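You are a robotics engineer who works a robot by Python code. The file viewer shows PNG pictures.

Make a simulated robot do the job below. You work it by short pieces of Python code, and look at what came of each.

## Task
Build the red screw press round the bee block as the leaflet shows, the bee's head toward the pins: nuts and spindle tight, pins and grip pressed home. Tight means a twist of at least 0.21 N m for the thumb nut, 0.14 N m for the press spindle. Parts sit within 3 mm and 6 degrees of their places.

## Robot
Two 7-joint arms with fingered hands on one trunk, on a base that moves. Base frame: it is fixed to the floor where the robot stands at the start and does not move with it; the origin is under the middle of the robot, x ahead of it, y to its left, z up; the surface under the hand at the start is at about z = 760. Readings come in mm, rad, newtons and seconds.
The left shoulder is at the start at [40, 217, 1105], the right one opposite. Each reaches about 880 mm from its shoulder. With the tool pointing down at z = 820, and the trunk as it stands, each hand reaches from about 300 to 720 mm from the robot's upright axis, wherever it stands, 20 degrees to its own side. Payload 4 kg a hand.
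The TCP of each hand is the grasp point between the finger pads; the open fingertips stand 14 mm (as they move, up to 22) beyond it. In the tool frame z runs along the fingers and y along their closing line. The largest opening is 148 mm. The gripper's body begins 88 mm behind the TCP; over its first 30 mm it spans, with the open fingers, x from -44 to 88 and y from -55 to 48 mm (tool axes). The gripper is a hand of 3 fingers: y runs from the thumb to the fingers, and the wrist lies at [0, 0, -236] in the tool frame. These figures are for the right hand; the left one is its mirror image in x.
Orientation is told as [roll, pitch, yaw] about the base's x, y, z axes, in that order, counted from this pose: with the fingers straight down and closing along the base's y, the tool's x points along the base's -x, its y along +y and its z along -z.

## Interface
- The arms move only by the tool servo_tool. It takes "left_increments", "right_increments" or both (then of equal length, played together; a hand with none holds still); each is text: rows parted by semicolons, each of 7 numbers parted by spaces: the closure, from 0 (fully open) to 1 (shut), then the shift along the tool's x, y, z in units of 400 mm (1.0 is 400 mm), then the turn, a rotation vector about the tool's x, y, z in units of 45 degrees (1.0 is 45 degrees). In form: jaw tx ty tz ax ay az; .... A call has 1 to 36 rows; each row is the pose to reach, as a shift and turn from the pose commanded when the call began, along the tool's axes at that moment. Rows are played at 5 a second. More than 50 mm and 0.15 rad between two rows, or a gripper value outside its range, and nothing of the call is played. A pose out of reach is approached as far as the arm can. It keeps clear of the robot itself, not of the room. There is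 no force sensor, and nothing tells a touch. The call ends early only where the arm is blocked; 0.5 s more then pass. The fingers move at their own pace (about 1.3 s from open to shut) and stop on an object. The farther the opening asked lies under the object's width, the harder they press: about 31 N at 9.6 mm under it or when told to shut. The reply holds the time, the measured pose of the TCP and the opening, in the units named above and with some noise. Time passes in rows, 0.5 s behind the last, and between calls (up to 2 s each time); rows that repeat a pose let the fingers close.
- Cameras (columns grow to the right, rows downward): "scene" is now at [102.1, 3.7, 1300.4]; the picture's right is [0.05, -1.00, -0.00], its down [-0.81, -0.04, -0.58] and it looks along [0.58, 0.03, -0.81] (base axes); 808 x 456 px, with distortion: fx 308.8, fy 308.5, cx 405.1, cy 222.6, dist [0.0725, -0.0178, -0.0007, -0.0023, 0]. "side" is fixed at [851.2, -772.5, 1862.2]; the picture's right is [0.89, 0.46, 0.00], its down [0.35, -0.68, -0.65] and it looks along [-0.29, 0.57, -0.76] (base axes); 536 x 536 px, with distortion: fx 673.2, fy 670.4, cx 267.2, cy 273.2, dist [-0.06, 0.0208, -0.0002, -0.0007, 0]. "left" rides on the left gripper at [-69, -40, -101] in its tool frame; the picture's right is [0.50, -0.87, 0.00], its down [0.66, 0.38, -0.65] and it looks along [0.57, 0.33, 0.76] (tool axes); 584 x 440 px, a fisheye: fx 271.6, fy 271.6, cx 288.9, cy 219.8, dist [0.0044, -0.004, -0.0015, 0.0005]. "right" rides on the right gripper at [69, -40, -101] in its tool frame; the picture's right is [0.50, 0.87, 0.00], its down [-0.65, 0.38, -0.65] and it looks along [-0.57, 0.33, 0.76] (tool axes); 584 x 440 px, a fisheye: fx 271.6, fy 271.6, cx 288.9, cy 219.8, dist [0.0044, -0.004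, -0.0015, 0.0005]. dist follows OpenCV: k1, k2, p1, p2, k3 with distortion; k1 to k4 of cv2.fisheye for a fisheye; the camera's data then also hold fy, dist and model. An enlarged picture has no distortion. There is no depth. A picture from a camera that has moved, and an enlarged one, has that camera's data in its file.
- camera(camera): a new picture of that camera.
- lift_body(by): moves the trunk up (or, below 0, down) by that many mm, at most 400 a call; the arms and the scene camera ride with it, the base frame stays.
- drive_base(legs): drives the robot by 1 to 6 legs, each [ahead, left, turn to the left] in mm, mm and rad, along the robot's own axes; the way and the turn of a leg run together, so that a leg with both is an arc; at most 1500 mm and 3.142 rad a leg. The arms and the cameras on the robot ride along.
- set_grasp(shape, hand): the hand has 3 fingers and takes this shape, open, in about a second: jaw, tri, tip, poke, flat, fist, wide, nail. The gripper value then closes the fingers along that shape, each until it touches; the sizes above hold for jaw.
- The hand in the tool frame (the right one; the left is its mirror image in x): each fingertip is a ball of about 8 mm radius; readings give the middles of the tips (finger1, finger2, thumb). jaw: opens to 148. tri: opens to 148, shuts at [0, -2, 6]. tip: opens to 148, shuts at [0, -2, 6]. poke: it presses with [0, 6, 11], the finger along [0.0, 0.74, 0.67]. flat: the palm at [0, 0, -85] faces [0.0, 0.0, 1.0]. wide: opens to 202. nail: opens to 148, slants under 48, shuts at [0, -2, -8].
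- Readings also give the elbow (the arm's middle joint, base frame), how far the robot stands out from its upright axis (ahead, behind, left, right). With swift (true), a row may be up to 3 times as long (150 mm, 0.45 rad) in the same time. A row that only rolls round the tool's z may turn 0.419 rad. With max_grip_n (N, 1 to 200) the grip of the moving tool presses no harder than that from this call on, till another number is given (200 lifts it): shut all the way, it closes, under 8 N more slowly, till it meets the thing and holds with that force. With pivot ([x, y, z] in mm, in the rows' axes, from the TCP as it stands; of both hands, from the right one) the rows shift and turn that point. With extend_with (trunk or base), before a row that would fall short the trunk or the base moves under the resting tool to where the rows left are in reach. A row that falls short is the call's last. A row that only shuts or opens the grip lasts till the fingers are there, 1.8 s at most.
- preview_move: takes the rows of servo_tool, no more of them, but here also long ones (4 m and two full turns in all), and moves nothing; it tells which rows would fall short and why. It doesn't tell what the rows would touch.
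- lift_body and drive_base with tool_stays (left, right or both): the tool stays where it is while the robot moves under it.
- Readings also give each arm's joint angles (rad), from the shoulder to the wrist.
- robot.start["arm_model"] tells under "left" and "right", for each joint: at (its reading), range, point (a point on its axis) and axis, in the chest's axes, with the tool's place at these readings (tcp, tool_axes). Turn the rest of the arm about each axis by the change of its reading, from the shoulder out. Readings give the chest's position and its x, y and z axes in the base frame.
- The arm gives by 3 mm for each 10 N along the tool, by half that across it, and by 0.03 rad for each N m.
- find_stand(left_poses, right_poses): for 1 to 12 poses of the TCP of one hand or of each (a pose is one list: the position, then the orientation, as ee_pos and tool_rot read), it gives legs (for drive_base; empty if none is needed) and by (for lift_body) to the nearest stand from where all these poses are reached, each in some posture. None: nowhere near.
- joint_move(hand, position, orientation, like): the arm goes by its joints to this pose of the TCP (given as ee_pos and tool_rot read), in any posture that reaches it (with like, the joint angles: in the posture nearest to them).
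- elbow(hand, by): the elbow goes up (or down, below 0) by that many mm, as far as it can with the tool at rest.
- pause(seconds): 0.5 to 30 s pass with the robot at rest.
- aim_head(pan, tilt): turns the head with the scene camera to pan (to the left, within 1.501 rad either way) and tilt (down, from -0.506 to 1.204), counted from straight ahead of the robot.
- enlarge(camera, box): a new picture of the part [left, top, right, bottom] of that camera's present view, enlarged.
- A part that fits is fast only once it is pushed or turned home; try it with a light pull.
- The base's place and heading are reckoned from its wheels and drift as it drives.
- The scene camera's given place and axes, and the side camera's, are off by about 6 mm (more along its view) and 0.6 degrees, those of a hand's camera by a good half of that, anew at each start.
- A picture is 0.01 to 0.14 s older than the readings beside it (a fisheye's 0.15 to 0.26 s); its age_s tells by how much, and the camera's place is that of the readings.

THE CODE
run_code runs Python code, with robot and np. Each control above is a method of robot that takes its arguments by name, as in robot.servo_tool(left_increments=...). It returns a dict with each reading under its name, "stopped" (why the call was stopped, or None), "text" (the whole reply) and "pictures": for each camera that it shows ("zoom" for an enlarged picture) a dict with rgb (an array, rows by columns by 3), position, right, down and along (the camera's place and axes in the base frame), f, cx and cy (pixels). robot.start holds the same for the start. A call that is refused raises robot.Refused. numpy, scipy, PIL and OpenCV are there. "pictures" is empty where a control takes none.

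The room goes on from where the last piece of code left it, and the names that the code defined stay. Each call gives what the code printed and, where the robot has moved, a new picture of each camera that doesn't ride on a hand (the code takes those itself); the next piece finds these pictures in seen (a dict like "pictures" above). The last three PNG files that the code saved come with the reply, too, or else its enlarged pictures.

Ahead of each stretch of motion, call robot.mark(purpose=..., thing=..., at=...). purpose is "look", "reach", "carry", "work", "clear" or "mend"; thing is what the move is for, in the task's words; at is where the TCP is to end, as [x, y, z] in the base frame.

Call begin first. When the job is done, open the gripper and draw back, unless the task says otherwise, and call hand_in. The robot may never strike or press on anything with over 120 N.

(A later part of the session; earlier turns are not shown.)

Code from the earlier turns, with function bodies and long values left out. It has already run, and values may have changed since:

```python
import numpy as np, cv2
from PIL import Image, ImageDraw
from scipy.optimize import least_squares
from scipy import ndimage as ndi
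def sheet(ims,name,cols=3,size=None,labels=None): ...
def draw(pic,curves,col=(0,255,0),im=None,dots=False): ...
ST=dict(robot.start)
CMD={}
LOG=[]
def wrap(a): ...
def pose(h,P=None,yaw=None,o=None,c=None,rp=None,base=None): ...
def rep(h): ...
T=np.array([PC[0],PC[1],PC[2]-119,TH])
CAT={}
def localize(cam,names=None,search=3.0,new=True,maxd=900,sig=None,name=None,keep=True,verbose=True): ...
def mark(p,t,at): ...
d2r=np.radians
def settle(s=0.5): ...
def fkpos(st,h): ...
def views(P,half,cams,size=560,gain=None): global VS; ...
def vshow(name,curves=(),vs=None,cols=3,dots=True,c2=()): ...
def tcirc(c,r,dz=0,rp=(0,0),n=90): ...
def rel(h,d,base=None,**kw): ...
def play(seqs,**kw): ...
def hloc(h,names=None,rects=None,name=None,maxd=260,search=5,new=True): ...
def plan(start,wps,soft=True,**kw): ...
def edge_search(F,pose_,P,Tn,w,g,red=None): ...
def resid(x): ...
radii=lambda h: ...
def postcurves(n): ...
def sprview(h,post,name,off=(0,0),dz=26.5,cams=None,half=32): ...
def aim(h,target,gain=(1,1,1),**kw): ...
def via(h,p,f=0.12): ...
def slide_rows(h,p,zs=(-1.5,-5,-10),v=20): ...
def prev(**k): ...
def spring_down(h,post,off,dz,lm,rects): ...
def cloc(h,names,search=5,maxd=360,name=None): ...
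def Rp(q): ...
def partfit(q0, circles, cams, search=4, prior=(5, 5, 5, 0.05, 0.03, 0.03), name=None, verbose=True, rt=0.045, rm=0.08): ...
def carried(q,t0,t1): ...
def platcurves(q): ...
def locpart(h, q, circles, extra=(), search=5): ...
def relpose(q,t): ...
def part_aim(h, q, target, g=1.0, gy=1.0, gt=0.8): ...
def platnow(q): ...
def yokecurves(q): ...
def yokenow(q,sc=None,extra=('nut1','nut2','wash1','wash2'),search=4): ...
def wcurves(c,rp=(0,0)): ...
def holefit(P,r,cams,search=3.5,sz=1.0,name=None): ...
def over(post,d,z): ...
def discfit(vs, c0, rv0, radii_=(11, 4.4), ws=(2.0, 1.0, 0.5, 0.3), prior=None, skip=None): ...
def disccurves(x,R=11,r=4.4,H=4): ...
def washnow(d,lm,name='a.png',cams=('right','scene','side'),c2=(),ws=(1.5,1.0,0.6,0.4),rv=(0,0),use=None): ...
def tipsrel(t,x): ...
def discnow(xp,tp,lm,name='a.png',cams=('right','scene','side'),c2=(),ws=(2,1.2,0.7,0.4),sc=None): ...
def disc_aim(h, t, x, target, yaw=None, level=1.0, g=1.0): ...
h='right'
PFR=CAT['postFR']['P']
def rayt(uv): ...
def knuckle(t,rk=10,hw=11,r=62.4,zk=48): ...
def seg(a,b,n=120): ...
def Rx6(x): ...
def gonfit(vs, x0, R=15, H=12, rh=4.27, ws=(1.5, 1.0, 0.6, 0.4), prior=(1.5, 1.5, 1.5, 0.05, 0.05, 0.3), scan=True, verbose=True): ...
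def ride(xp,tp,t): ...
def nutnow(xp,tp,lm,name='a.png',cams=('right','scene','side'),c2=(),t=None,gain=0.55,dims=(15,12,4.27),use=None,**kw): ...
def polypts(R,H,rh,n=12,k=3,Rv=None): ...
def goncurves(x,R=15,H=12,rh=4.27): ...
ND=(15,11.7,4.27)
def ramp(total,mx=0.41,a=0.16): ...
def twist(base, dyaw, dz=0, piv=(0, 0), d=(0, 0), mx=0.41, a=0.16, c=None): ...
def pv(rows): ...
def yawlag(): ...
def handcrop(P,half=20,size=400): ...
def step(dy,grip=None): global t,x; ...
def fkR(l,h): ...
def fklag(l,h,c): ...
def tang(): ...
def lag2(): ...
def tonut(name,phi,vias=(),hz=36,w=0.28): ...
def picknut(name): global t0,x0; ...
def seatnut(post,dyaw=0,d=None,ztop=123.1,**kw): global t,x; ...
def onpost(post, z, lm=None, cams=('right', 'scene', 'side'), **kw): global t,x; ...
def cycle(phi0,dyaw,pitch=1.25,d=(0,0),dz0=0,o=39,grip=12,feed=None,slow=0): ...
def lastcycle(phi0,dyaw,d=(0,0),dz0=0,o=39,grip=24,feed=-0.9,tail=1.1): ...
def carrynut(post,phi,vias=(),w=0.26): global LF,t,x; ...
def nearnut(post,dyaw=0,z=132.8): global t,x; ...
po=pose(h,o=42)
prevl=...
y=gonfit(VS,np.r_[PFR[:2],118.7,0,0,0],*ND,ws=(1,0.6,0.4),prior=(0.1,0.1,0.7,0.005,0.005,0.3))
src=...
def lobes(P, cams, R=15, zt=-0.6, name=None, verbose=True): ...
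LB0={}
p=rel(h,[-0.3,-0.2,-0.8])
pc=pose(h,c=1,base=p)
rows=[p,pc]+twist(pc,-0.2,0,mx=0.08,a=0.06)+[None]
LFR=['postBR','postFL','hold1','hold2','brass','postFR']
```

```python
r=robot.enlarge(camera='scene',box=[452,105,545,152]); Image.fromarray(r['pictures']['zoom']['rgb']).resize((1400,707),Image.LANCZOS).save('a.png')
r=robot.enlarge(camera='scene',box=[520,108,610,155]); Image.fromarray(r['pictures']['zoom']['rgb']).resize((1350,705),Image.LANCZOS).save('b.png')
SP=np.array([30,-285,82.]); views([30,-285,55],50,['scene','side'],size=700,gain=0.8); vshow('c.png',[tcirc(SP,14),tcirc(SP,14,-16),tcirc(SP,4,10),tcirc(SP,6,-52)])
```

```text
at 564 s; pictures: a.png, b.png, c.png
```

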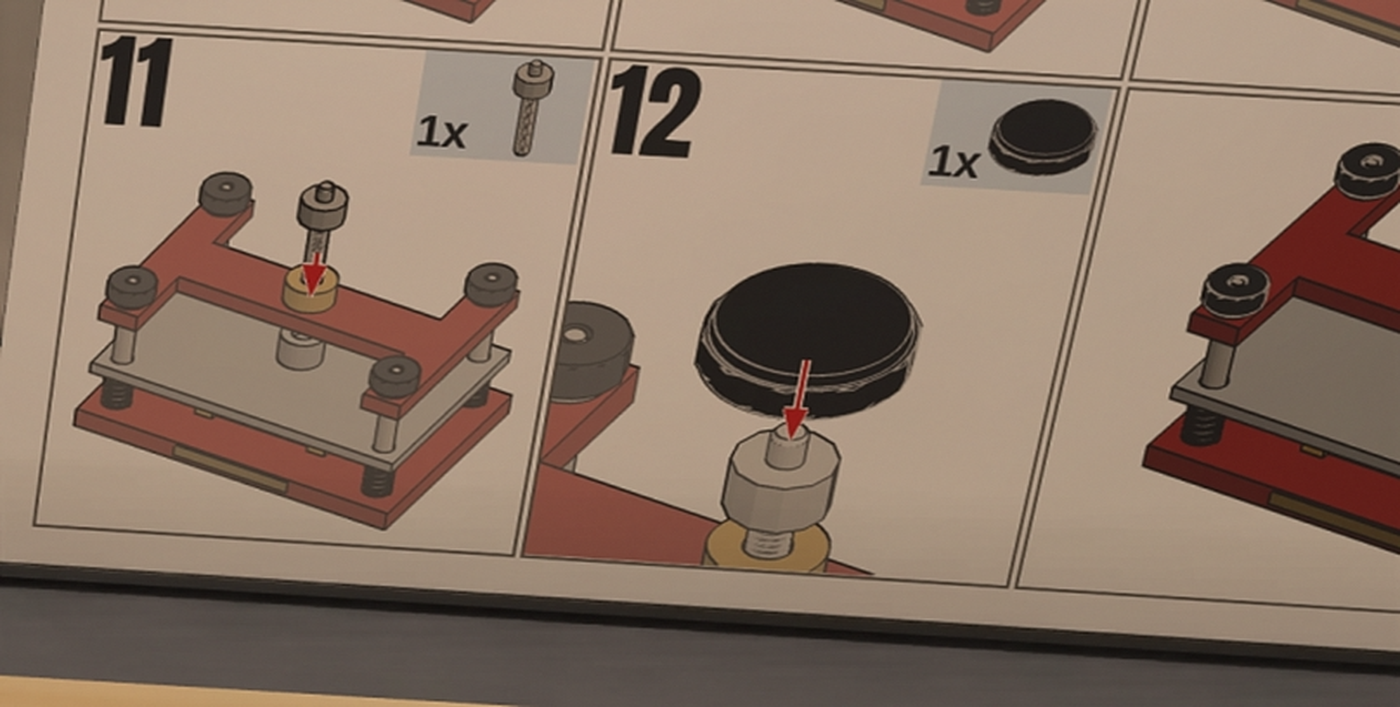

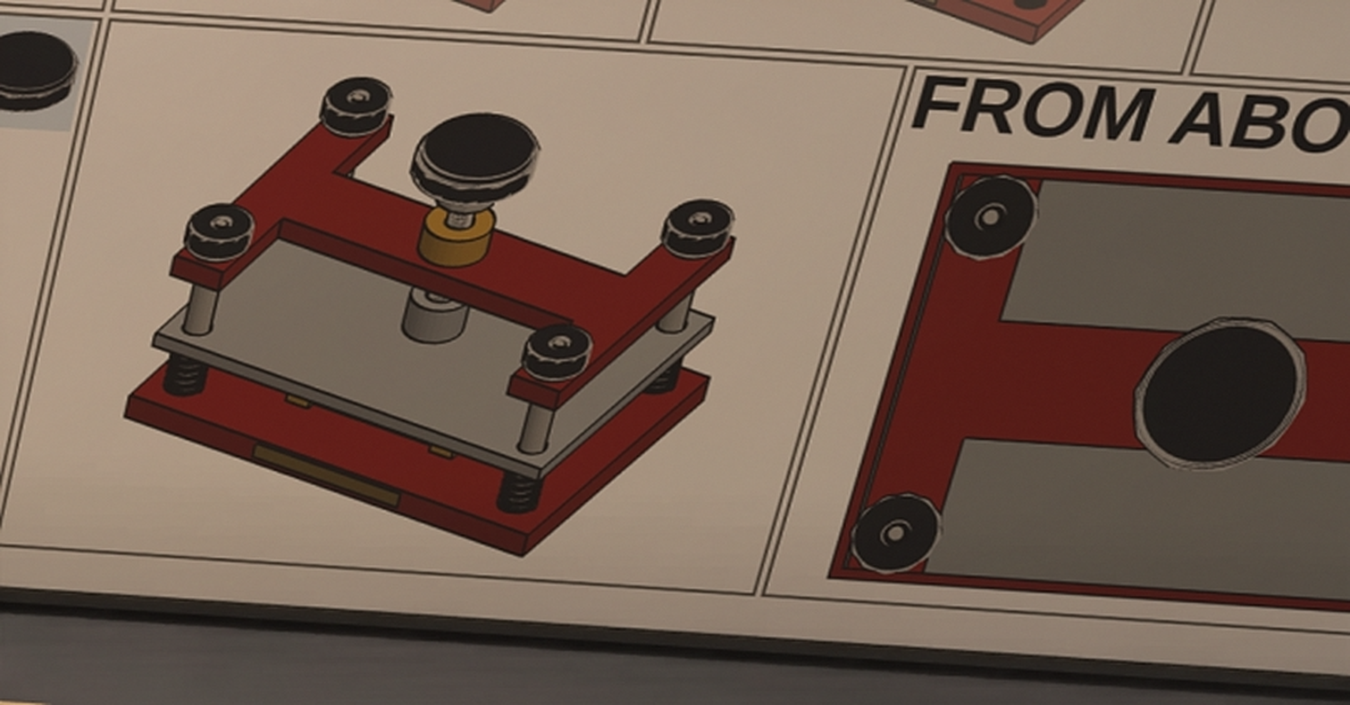

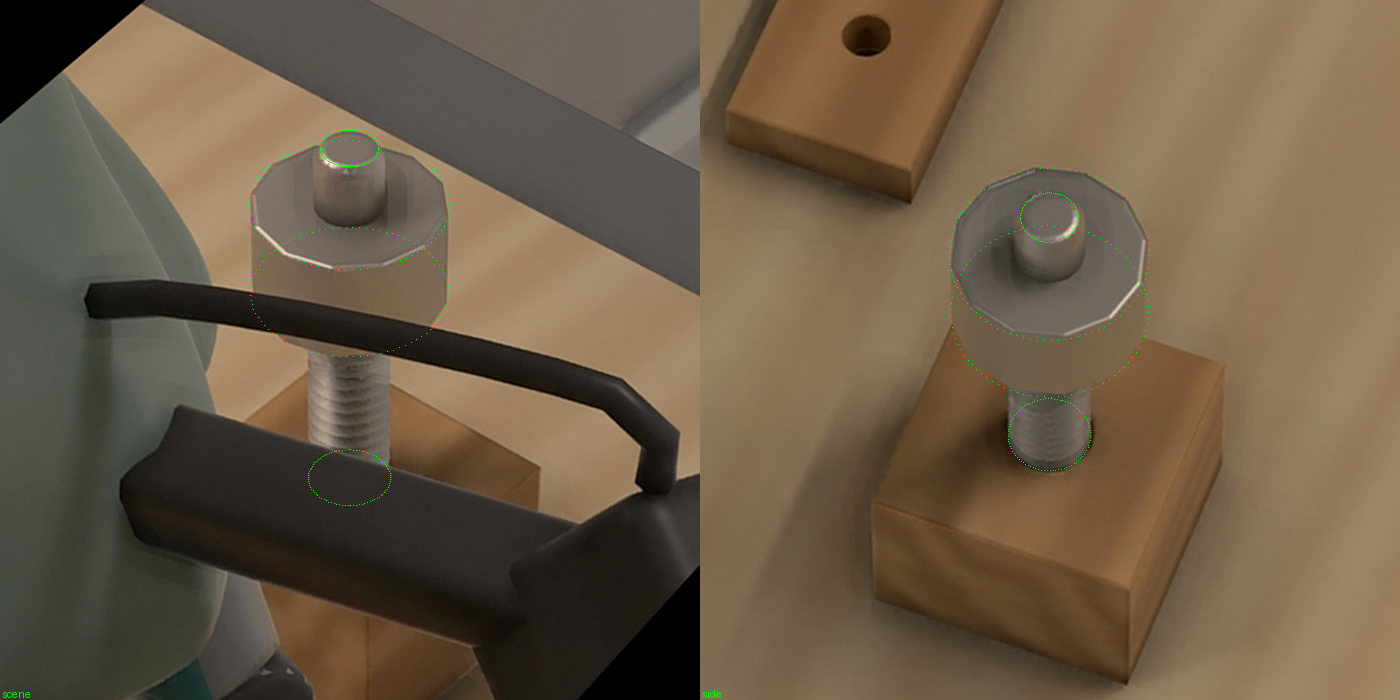

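```python
src='''
def spinmodel(x,p,L=66,zlo=-1e9):
    # outline points of the spindle (origin: middle of the head's top) as seen from p
    Rm=Rx6(x); n=Rm[:,2]; Pl=[];Tl=[];K=[]
    for i in range(12):
        a,b=[np.array([np.cos(np.pi*k/6),np.sin(np.pi*k/6),0]) for k in (i,i+1)]; tt=(b-a)/np.linalg.norm(b-a); nn=Rm@((a+b)/np.linalg.norm(a+b)); e=p-x[:3]; e/=np.linalg.norm(e)
        for s in np.linspace(0.15,0.85,4):
            if nn@e<-0.05: Pl.append((a+(b-a)*s)*13.95+[0,0,-0.25]); Tl.append(tt); K.append(0)
            if nn@e>0.08: Pl.append((a+(b-a)*s)*13.9+[0,0,-15.85]); Tl.append(tt); K.append(1)
    e=Rm.T@(p-x[:3]); s=np.cross([0,0,1.],e); s/=np.linalg.norm(s); az=np.arctan2(e[1],e[0])
    for a in az+np.pi+np.linspace(-1.1,1.1,12): Pl.append([4.45*np.cos(a),4.45*np.sin(a),9.7]); Tl.append([-np.sin(a),np.cos(a),0]); K.append(2)
    for z in np.arange(-18,-16-L+3,-1.0):
        if (x[:3]+n*z)[2]<zlo: break
        ez=e-[0,0,z]
        if (-16-z)*np.hypot(*ez[:2])/ez[2]<13.5: continue
        for sg in (-1,1): Pl.append(s*sg*5.9+[0,0,z]); Tl.append([0,0,1.]); K.append(3)
    return np.array(Pl),np.array(Tl),np.array(K)
def spinfit(vs,x0,L=66,zlo=-1e9,ws=(2,1.2,0.7,0.45),prior=(1.5,1.5,1.5,0.04,0.04,0.15),verbose=True):
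    x0=np.array(x0,float); x=x0.copy(); pr=np.array(prior,float); gs=[ndi.gaussian_filter(v.rgb.astype(np.float32),(1.0,1.0,0))*2 for v in vs]
    for w in ws:
        data=[]; Rm=Rx6(x)
        for v,g in zip(vs,gs):
            ps=v.pose(); Pl,Tl,K=spinmodel(x,ps[0],L,zlo); P=x[:3]+Pl@Rm.T; ppm=v.f/np.linalg.norm(x[:3]-ps[0]); uv=v.proj(P)
            uvm,ok=edge_search(v,ps,P,Tl@Rm.T,w*ppm,g); ok&=(uv.min(1)>6)&(uv.max(1)<v.rgb.shape[0]-6)
            data.append((ps[0],v.ray(uvm[ok])[1],Pl[ok],Tl[ok],K[ok]))
        def er(x):
            Rm=Rx6(x); out=[]
            for p,d,Pl,Tl,K in data:
                n=np.cross(d,Tl@Rm.T); n/=np.linalg.norm(n,axis=1)[:,None]; out.append(np.sum((x[:3]+Pl@Rm.T-p)*n,1))
            return np.concatenate(out)
        fs=0.25*w; o=least_squares(lambda y:np.r_[(lambda r:np.sign(r)*fs*np.sqrt(np.log1p((r/fs)**2))/0.3)(er(y)),(y-x0)/pr],x); x=o.x
    r=er(x); sd=np.sqrt(np.diag(np.linalg.inv(o.jac.T@o.jac))); tip=x[:3]-Rx6(x)[:,2]*(16+L)
    if verbose: print('spindle',x[:3].round(2),'tilt',np.degrees(x[3:5]).round(2),'turn %.1f'%(np.degrees(x[5])%30),'tip',tip.round(2),'sd',sd[:3].round(2),np.degrees(sd[3:]).round(2),'n',(np.abs(r)<0.25).sum(),len(r))
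    return x
def spinshow(name,x,vs=None,L=66,zlo=-1e9,c2=()):
    vs=vs or VS; ims=[]
    for v in vs:
        Pl,_,_=spinmodel(x,v.pose()[0],L,zlo); im=draw(v,[x[:3]+Pl@Rx6(x).T,tcirc(x[:3],4.5,-16-L,x[3:5],40)],(0,255,0),None,True); ims.append(draw(v,list(c2),(255,0,255),im,True))
    sheet(ims,name,3,None,[v.cam for v in vs])
'''
open('/workdir/runs/start0/tk19.py','w').write(src); exec(src)
po=pose(h,o=44); up=rel(h,[0,0,30],base=po); up[5]+=0.15
pa=pose(h,[22,-268,146],d2r(96),o=44,rp=(0,0)); pb=pose(h,[28.5,-284,104],d2r(105),o=44,rp=(0,0))
rows=plan(po,[up,pa,pb],v=38,w=0.22,rnd=22); prev(right=[po]+rows)
mark('clear','thumb nut',up); play({h:[po]})
print('spring-back',lag2())
mark('reach','press spindle',pb); play({h:rows},swift=True); settle(0.5); rep(h)
localize('scene',list(CAT)); t=hloc(h,list(CAT),maxd=320)
vs=views([30,-285,66],42,['right','scene','side'],size=520,gain=0.8); xs=spinfit(vs,np.r_[30,-285,82,0,0,0],zlo=34); spinshow('a.png',xs,zlo=34)
for n in ('postFR','postBR','postBL','postFL'):
    print(n,end=' '); lobes(np.r_[CAT[n]['P'][:2],118.72],['scene','side'])
```

```text
rows {'right': 15} ok
spring-back (-0.0002, 0.0025)
right t569.5 uvz [  30.31 -284.37  101.97] err [ 1.81 -0.37 -2.03] [0.003  0.004  0.0013] open 45.6 q [1.616, 1.26, -1.58, 1.925, -2.187, 1.955, -0.192] chest z 1095.6
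loc scene 7 shift [ 0.05 -0.3   0.02] [0.0001 0.0002 0.0004] res 0.07 ['postBL', 'postBR', 'postFL', 'postFR', 'hold1', 'hold2', 'brass']
edges right 25 of 125 circles 2 shift [-0.83  0.19  0.55] [ 0.0005 -0.0007 -0.0002] sd [0.64 0.43 0.78] {'sholder1': -0.11, 'sholder3': -0.13}
right tool [  27.704 -283.544  102.544    0.004    0.001    1.834] tool-cmd [-0.796  0.456 -1.456  0.004  0.001  0.002]
spindle [  30.12 -285.07   82.32] tilt [0.84 0.62] turn 29.9 tip [  29.23 -283.87    0.33] sd [0.07 0.09 0.09] [0.29 0.21 1.58] n 155 199
postFR lobes [('scene', 7.6, 0.11, 0.062, 235)]
postBR lobes [('scene', 24.9, 0.06, 0.049, 235), ('side', 25.2, 0.14, 0.057, 235)]
postBL lobes [('scene', 7.6, 0.09, 0.061, 235), ('side', 7.6, 0.12, 0.068, 218)]
postFL lobes [('scene', 24.7, 0.11, 0.071, 235), ('side', 26.7, 0.08, 0.049, 235)]
at 569 s; pictures: scene, side, a.png
```

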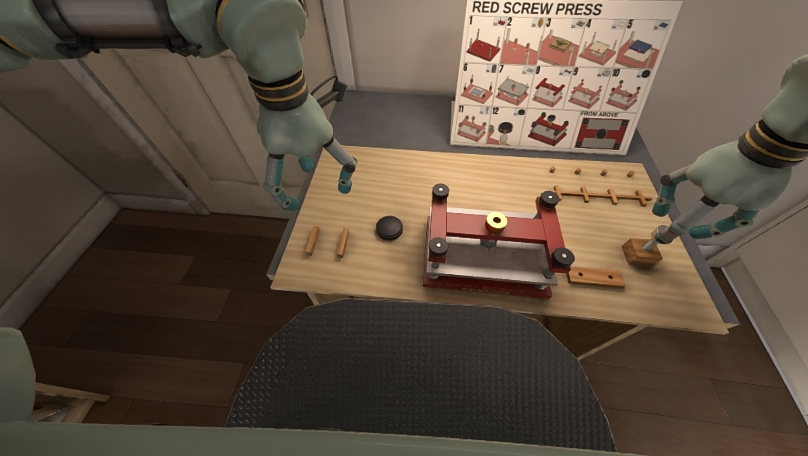

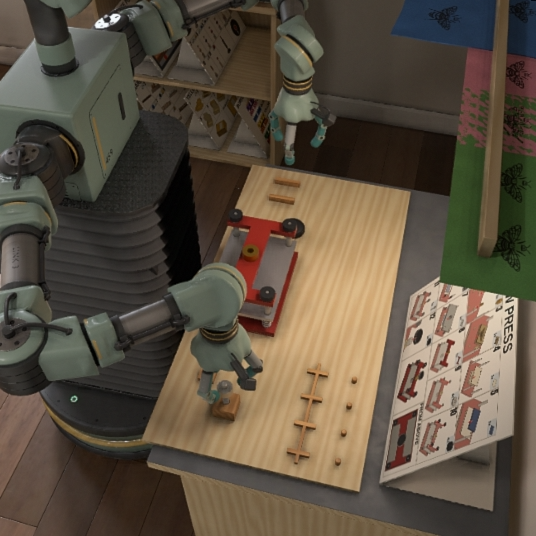

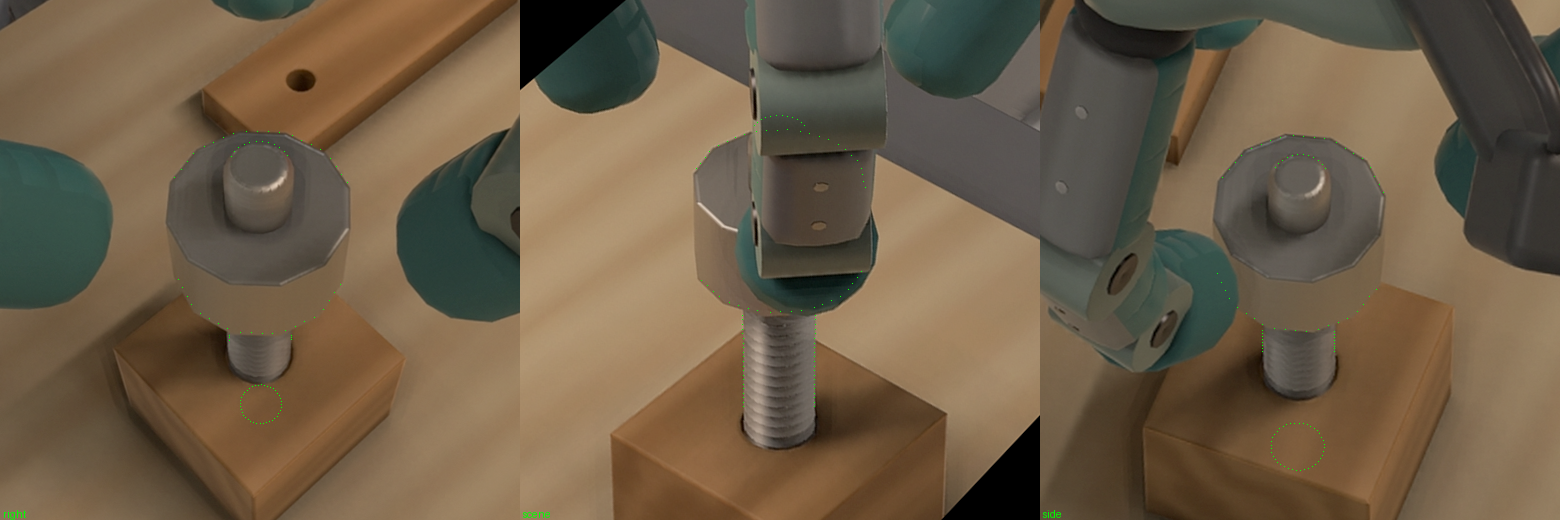

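```python
p=aim(h,[30.0,-285.0,79.5]); rows=plan(CMD[h],[via(h,p,0.3),p],v=10,acc=0.4,rnd=4); prev(right=rows)
mark('reach','press spindle',p); play({h:rows}); rep(h)
localize('scene',list(CAT),verbose=False); t=hloc(h,list(CAT),maxd=320)
vs=views([30,-285,66],42,['right','scene','side'],size=520,gain=0.8); xs=spinfit(vs,np.r_[30,-285,82,0,0,0],zlo=34); spinshow('a.png',xs,zlo=34); tipsrel(t,xs[:5])
```

```text
rows {'right': 6} ok
right t570.7 uvz [  34.73 -284.79   79.97] err [ 3.94  0.66 -0.98] [0.004  0.004  0.0013] open 45.6 q [1.557, 1.251, -1.593, 1.908, -2.185, 1.871, -0.159] chest z 1100.5
edges right 23 of 134 circles 2 shift [-0.44 -0.05  0.27] [ 0.001 -0.001  0.   ] sd [0.57 0.39 0.76] {'sholder0': 0.15, 'holder3': -0.23, 'sholder3': -0.14}
right tool [  31.157 -284.686   80.775    0.005   -0.       1.836] tool-cmd [ 0.361  0.77  -0.181  0.005 -0.     0.003]
spindle [  29.96 -284.83   81.99] tilt [-0.01  0.18] turn 1.7 tip [  29.7  -284.85   -0.01] sd [0.1  0.09 0.12] [0.26 0.23 1.44] n 145 180
in hand [-1.2  -0.15  1.22] tips in the disc frame r [29.6 29.1 31. ] [-103.  135.   15.] above top [-7.3 -6.9 -7.8]
at 571 s; pictures: scene, side, a.png
```

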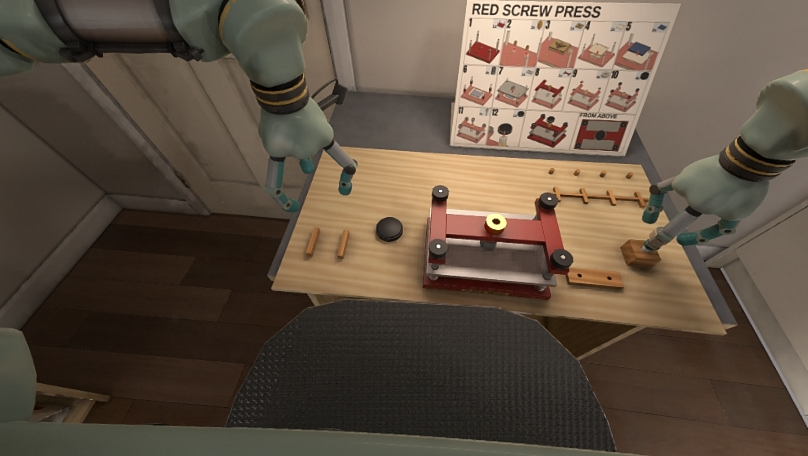

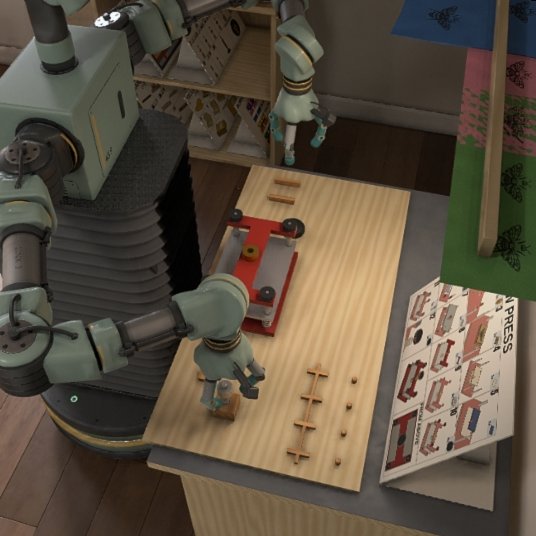

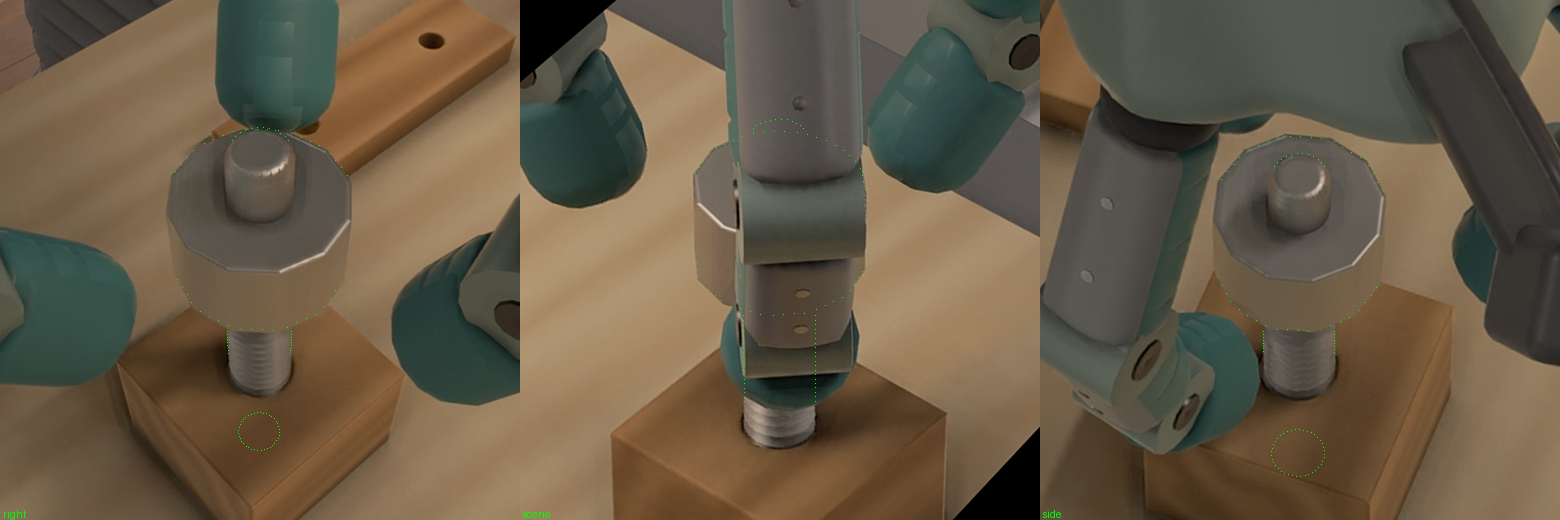

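```python
p=rel(h,[-0.9,-0.1,-0.6]); pc=pose(h,c=1,base=p)
mark('reach','press spindle',p); play({h:[p,pc]},max_grip_n=15); print(radii(h),ST[h+'_grip_width'])
assert max(radii(h))<23 and min(radii(h))>15
rows=[rel(h,[0,0,z]) for z in (2,5,10,17,25,33,40,44)]
mark('carry','press spindle',rows[-1]); play({h:rows}); rep(h); print(radii(h))
localize('scene',list(CAT),verbose=False); t=hloc(h,list(CAT),maxd=340)
X=np.r_[t[:3]+[0,0,2.3],0,0,xs[5]]
vs=views(X[:3]-[0,0,42],55,['right','scene','side'],size=560,gain=0.8); xs=spinfit(vs,X); spinshow('a.png',xs); tipsrel(t,xs[:5])
```

```text
[18.6, 18.5, 18.5] 24.8
right t574.6 uvz [  32.76 -285.77  124.57] err [ 2.86 -0.21  0.22] [0.002  0.001  0.0033] open 24.8 q [1.662, 1.253, -1.576, 1.909, -2.187, 2.009, -0.229] chest z 1100.5
[18.6, 18.5, 18.5]
edges right 35 of 130 circles 1 shift [ 0.22 -0.03 -1.14] [-0.001  -0.0013 -0.0022] sd [0.67 0.5  0.83] {'holder3': -0.12, 'sholder1': -0.01, 'sholder2': -0.13, 'sholder3': -0.14}
right tool [  30.806 -284.502  123.668    0.004    0.003    1.834] tool-cmd [ 0.91   1.054 -0.689  0.004  0.003  0.001]
spindle [  31.21 -284.77  126.92] tilt [-0.07  0.04] turn 5.1 tip [  31.15 -284.87   44.92] sd [0.08 0.1  0.11] [0.16 0.11 2.22] n 288 327
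in hand [ 0.4  -0.27  3.25] tips in the disc frame r [18.5 19.  18.2] [-106.  132.   17.] above top [-8.2 -9.4 -7.9]
at 575 s; pictures: scene, side, a.png
```

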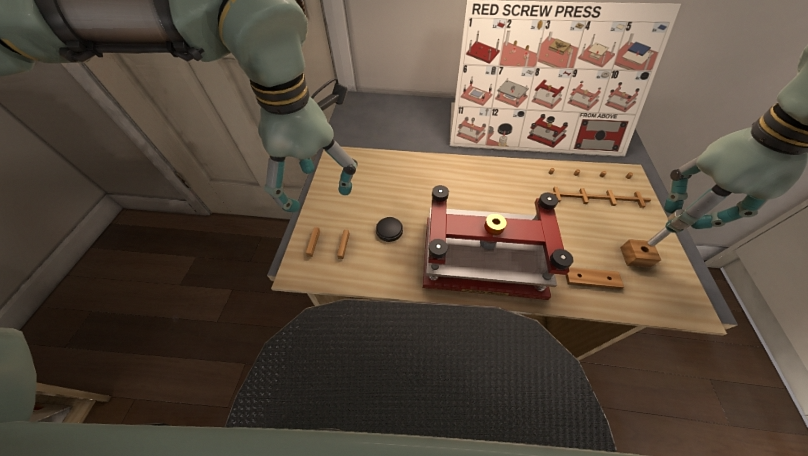

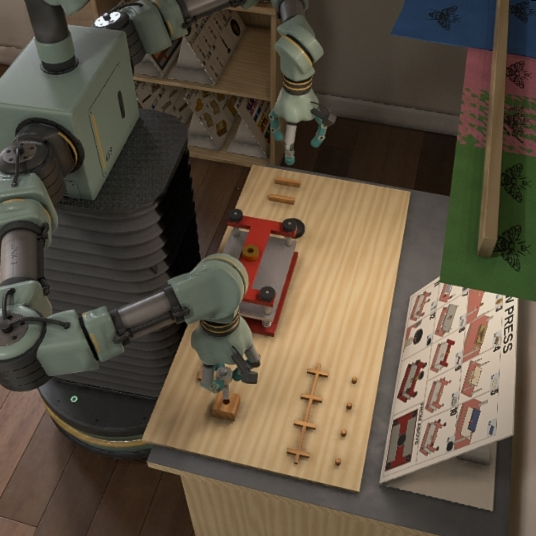

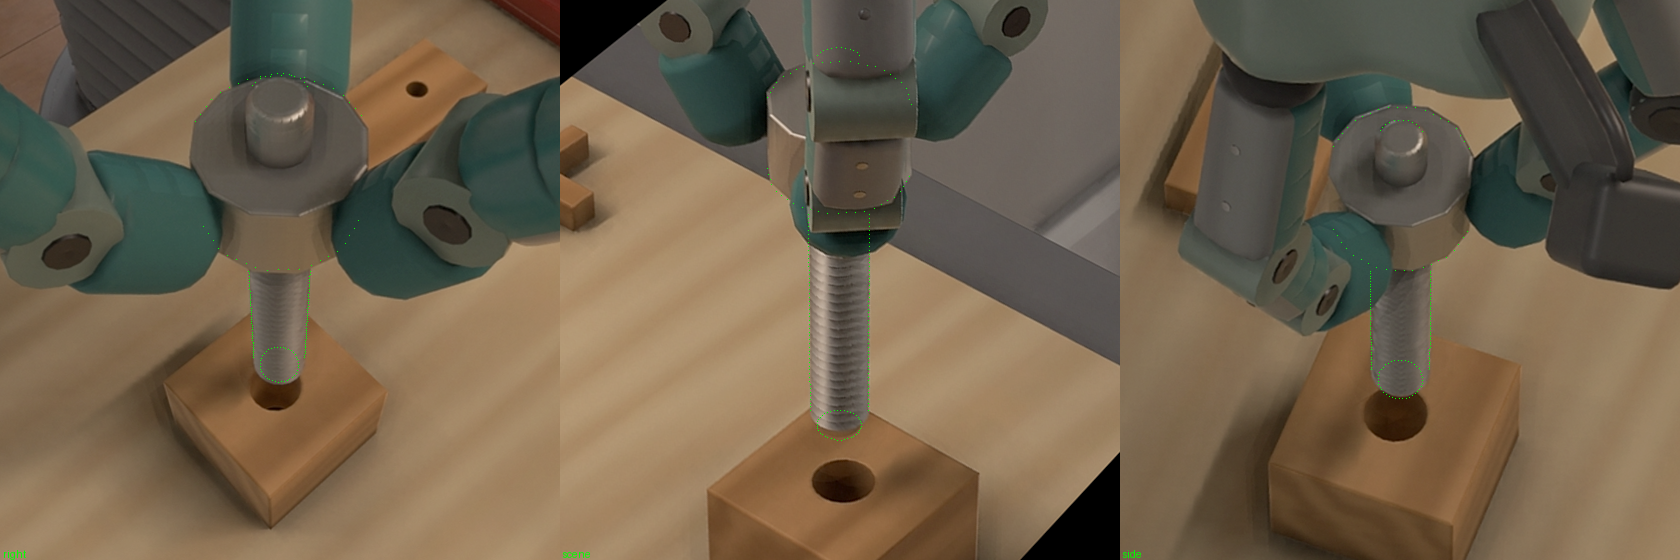

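```python
PB=CAT['brass']['P'].copy(); print(PB); SL=64
def spinnow(xp,tp,lm,zlo=121,name='a.png',cams=('right','scene','side'),half=55,dz=42,**kw):
    t=cloc(h,lm,maxd=420); localize('scene',lm,verbose=False); X=ride(xp,tp,t); print('expected',X[:3].round(2),np.degrees(X[3:]).round(1))
    vs=views(X[:3]-[0,0,dz],half,list(cams),size=560,gain=0.8); x=spinfit(vs,X,L=SL,zlo=zlo,**kw); spinshow(name,x,L=SL,zlo=zlo,c2=[tcirc(PB,6.45)]); tipsrel(t,x[:5]); return t,x
pA=disc_aim(h,t,xs[:5],[PB[0],PB[1],208],yaw=d2r(298),level=0.0); pA[:2]+=[-1.5,1.5]
s0=CMD[h].copy(); p1=pose(h,[28,-262,216],s0[5]+0.7); p2=pA.copy(); p2[2]=216; p2[1]-=12; p2[5]-=0.1
rows=plan(s0,[p1,p2,pA],v=32,w=0.24,acc=0.22,rnd=30); prev(right=rows)
mark('carry','press spindle',pA); play({h:rows},swift=True); settle(0.5); rep(h); print(radii(h))
LS=['postBL','postBR','postFL','postFR','hold1','hold2']
t,xs=spinnow(xs,t,LS)
```

```text
[ -0.38   0.3  119.  ]
rows {'right': 20} ok
right t580.1 uvz [ -0.63   0.08 205.77] err [ 1.71 -0.5   0.34] [-0.002 -0.001  0.   ] open 25.4 q [1.929, 0.595, -1.641, 2.072, -1.848, 1.876, -2.721] chest z 1100.5
[18.6, 18.5, 18.5]
right circles ['postBL', 'postBR', 'postFL', 'postFR', 'hold2'] tool [ -0.761  -0.224 204.696  -0.002  -0.001   5.202] tool-cmd [ 1.577 -0.802 -0.743 -0.002 -0.001  0.001]
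expected [ -1.2   -0.04 207.95] [-0.3  0.2 18. ]
spindle [ -1.1    0.08 207.6 ] tilt [0.21 0.41] turn 11.9 tip [ -1.68   0.37 127.6 ] sd [0.09 0.08 0.11] [0.09 0.1  1.86] n 332 346
in hand [-0.34  0.31  2.9 ] tips in the disc frame r [18.3 19.  18.3] [  87.  -35. -150.] above top [-8.  -8.9 -7.5]
at 580 s; pictures: scene, side, a.png
```

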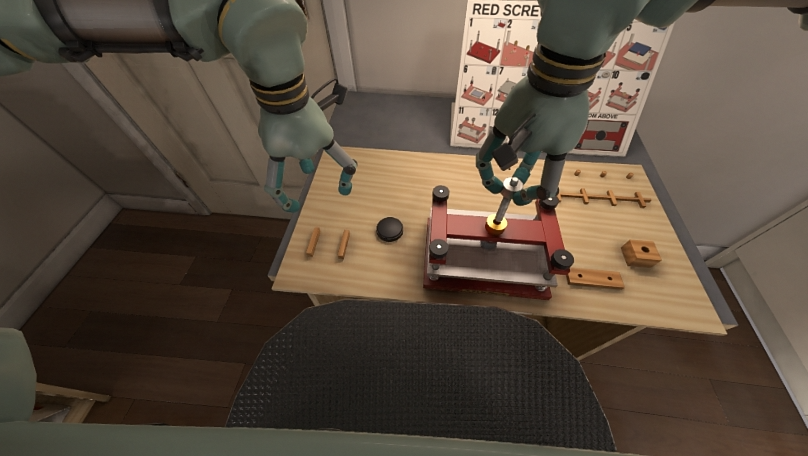

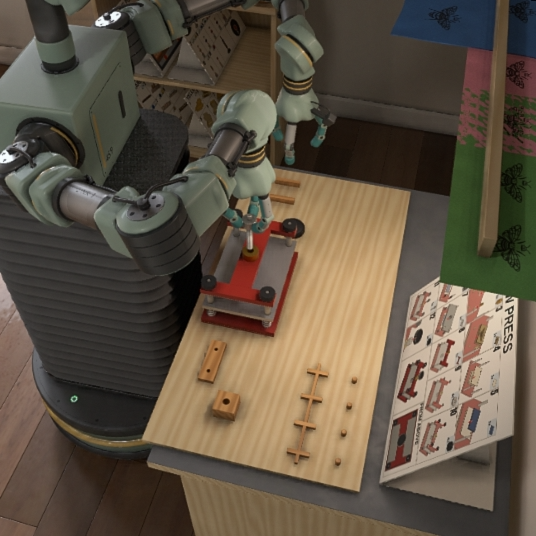

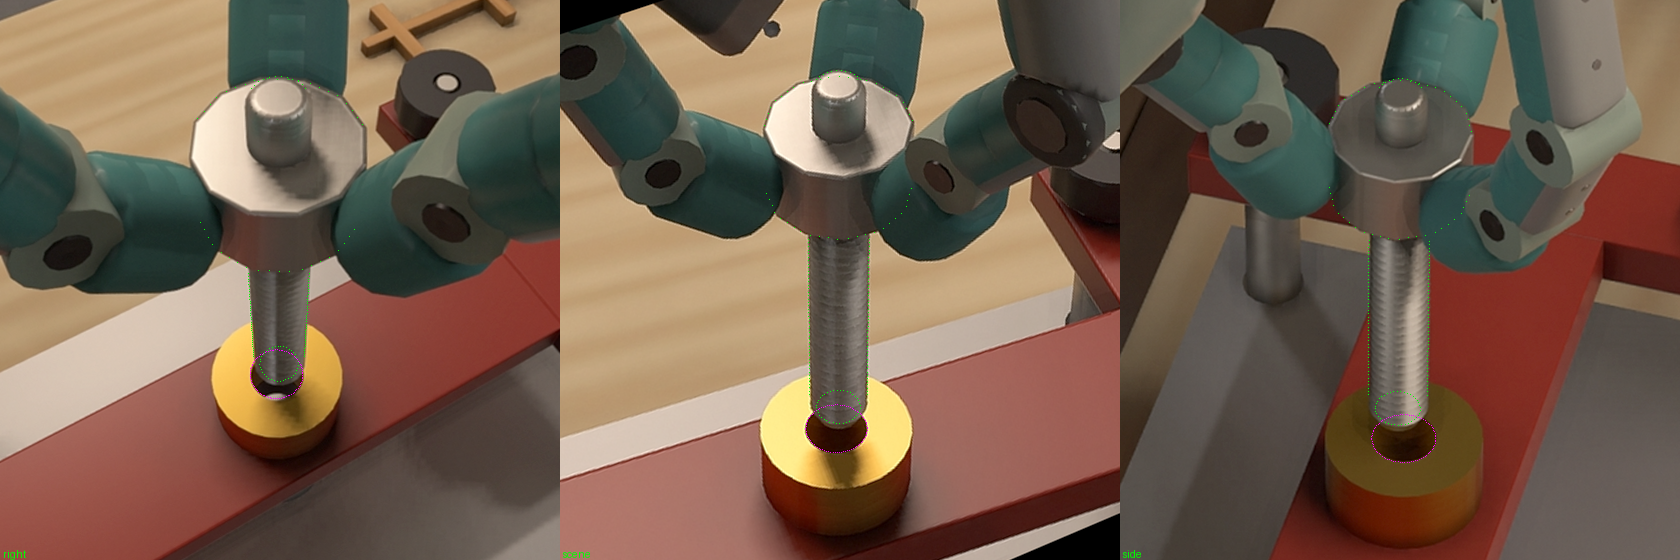

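```python
CAT.pop('brass')
d=np.array([1.05,0.0,0]); rows=[rel(h,d*k+[0,0,-z]) for k,z in ((0.7,1),(1,3.5),(1,6.5),(1,9),(1,11.5),(1,14),(1,15.5),(1,15.8))]
mark('carry','press spindle',rows[-1]); play({h:rows}); rep(h); print(radii(h))
t,xs=spinnow(xs,t,LS,zlo=123)
```

```text
right t582.0 uvz [  1.49  -0.11 190.47] err [ 2.77 -0.68  0.84] [-0.002 -0.001  0.   ] open 24.7 q [1.901, 0.595, -1.656, 2.082, -1.873, 1.852, -2.704] chest z 1100.5
[17.6, 18.4, 17.2]
right circles ['postBL', 'postBR', 'postFL', 'postFR', 'hold2'] tool [  1.151  -0.106 189.814  -0.002  -0.001   5.202] tool-cmd [ 2.439 -0.683  0.176 -0.002 -0.001  0.001]
expected [  0.81   0.2  192.71] [ 0.2  0.4 11.9]
spindle [  0.61   0.11 192.77] tilt [0.31 0.52] turn 14.6 tip [ -0.11   0.54 112.77] sd [0.09 0.09 0.11] [0.12 0.11 1.92] n 280 297
in hand [-0.54  0.21  2.95] tips in the disc frame r [17.4 19.1 16.8] [  88.  -35. -150.] above top [-7.8 -7.9 -7. ]
at 582 s; pictures: scene, side, a.png
```

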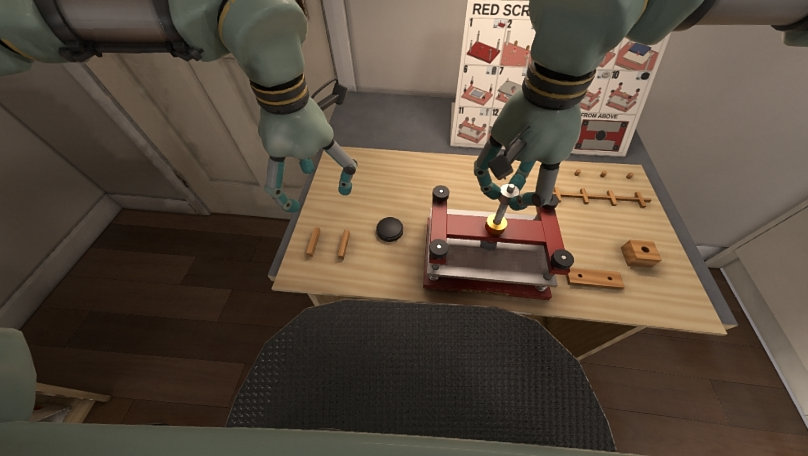

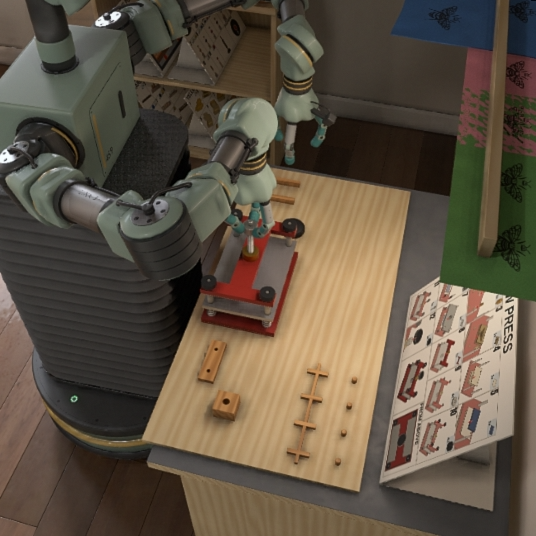

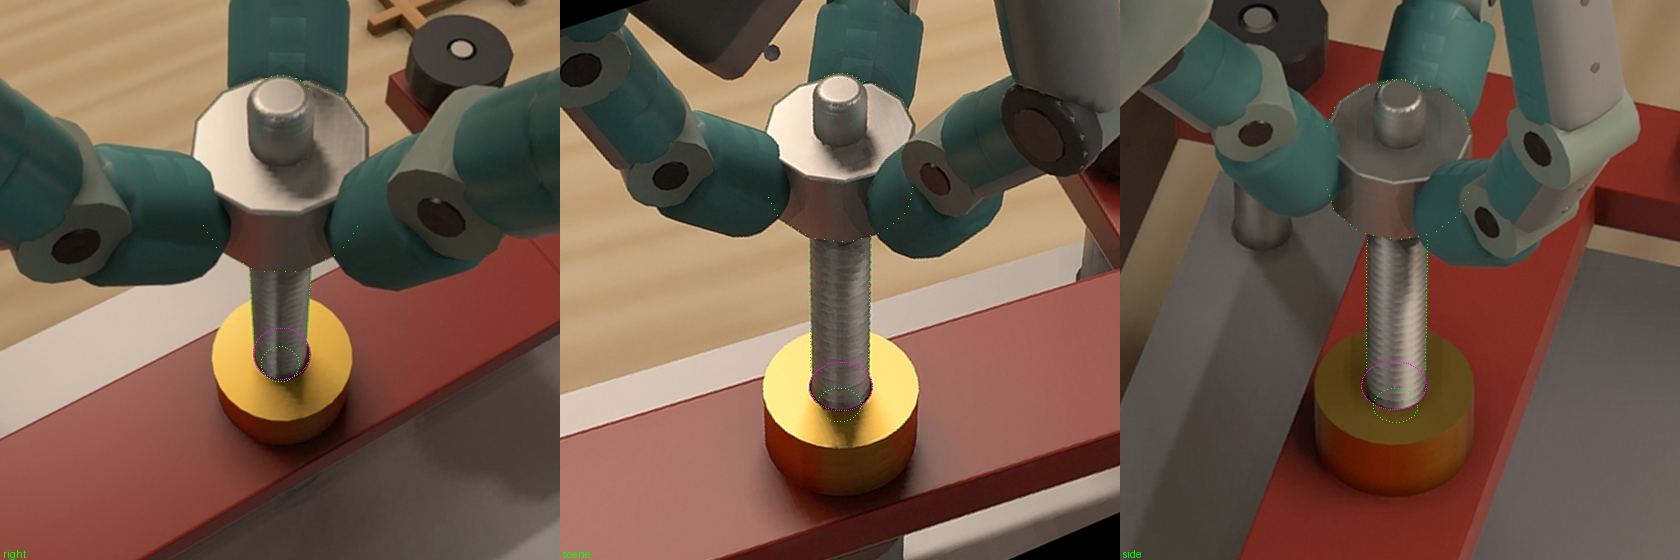

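```python
def sink(D,k=0.8):
    global t,xs
    d=np.r_[PB[:2]-xs[:2],0]*k; p=rel(h,d+[0,0,-D]); z0=xs[2]
    rows=plan(CMD[h],[via(h,p,0.25),p],v=5,acc=0.45,rnd=2); mark('carry','press spindle',p); play({h:rows}); rep(h); print(radii(h))
    t,xs=spinnow(xs,t,LS,zlo=123,half=45,dz=min(42,(xs[2]-D-119)/2)); print('went',round(z0-xs[2],2),'of',D); return z0-xs[2]
w=sink(9)
if w>7.3: w=sink(10)
```

```text
right t583.4 uvz [ -0.47   0.76 179.87] err [ 1.61  0.03 -0.76] [-0.002 -0.001  0.   ] open 24.1 q [1.88, 0.599, -1.663, 2.098, -1.89, 1.836, -2.684] chest z 1100.5
[16.4, 17.0, 15.7]
right circles ['postBL', 'postBR', 'postFL', 'postFR', 'hold2'] tool [ -0.279  -0.045 179.439  -0.002  -0.001   5.202] tool-cmd [ 1.803 -0.776 -1.199 -0.002 -0.001  0.001]
expected [ -0.82   0.17 182.39] [ 0.3  0.5 14.7]
spindle [ -1.06  -0.19 182.13] tilt [0.04 0.03] turn 13.7 tip [ -1.1   -0.14 102.13] sd [0.11 0.09 0.11] [0.13 0.16 1.9 ] n 208 230
in hand [-0.78 -0.15  2.69] tips in the disc frame r [16.6 17.6 15. ] [  86.  -33. -151.] above top [-6.3 -7.9 -6.4]
went 10.64 of 9
right t584.6 uvz [  0.03   0.24 169.97] err [ 1.56 -0.89 -0.66] [-0.002 -0.001  0.   ] open 24.1 q [1.862, 0.597, -1.672, 2.101, -1.906, 1.82, -2.672] chest z 1100.5
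[16.4, 15.9, 15.7]
right circles ['postBL', 'postBR', 'postFL', 'postFR', 'hold2'] tool [  0.371   0.01  169.992  -0.002  -0.      5.202] tool-cmd [ 1.906 -1.116 -0.646 -0.002 -0.     0.001]
expected [ -0.41  -0.14 172.68] [ 0.1  0.1 13.6]
spindle [ -0.64   0.32 172.82] tilt [ 0.09 -0.16] turn 12.7 tip [-0.42  0.46 92.82] sd [0.1  0.09 0.11] [0.16 0.17 1.83] n 160 165
in hand [-1.01  0.31  2.83] tips in the disc frame r [16.1 16.9 15. ] [  85.  -30. -149.] above top [-6.5 -7.4 -6.4]
went 9.31 of 10
at 585 s; pictures: scene, side, a.png
```

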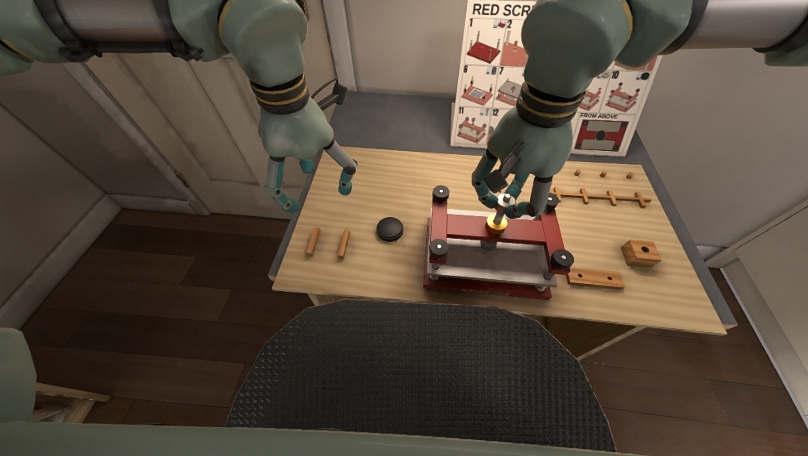

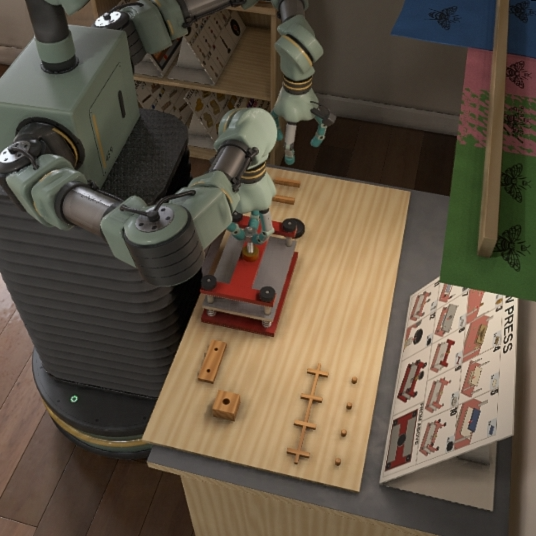

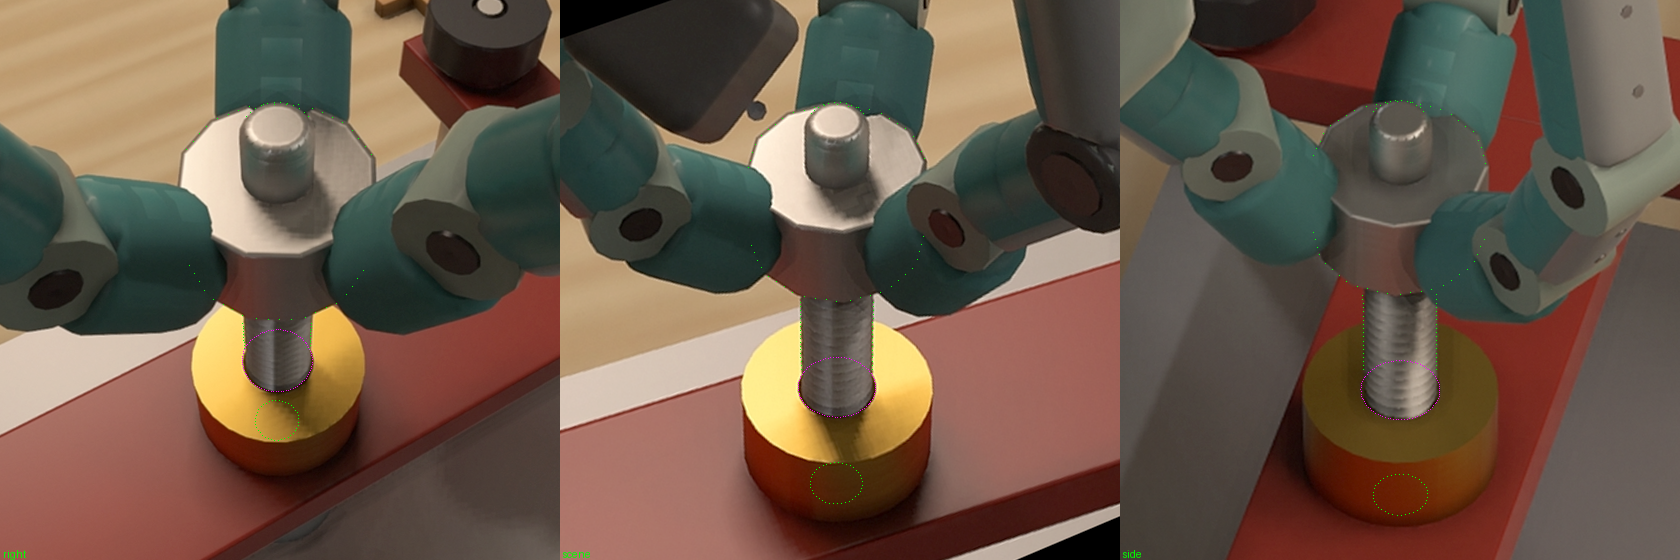

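```python
for D in (11,7,5):
    w=sink(D)
    if w<D-1.7: break
```

```text
right t585.9 uvz [  0.73   0.17 168.97] err [ 2.06 -0.93  9.34] [ 0.004 -0.001 -0.001] open 25.3 q [1.855, 0.599, -1.676, 2.096, -1.913, 1.813, -2.674] chest z 1100.8
[15.5, 15.8, 16.8]
right circles ['postBL', 'postBR', 'postFL', 'postFR', 'hold2'] tool [  0.822   0.23  168.431   0.004  -0.001   5.201] tool-cmd [ 2.152 -0.877  8.793  0.004 -0.001  0.   ]
expected [ -0.2    0.54 171.25] [ 0.3 -0.5 12.7]
spindle [ -0.63   0.32 172.8 ] tilt [ 0.1  -0.19] turn 12.4 tip [-0.37  0.46 92.8 ] sd [0.1  0.1  0.11] [0.17 0.17 1.98] n 161 168
in hand [-1.46  0.09  4.37] tips in the disc frame r [15.4 17.  15.6] [  86.  -32. -151.] above top [-8.6 -8.4 -8.7]
went 0.01 of 11
at 586 s; pictures: scene, side, a.png
```

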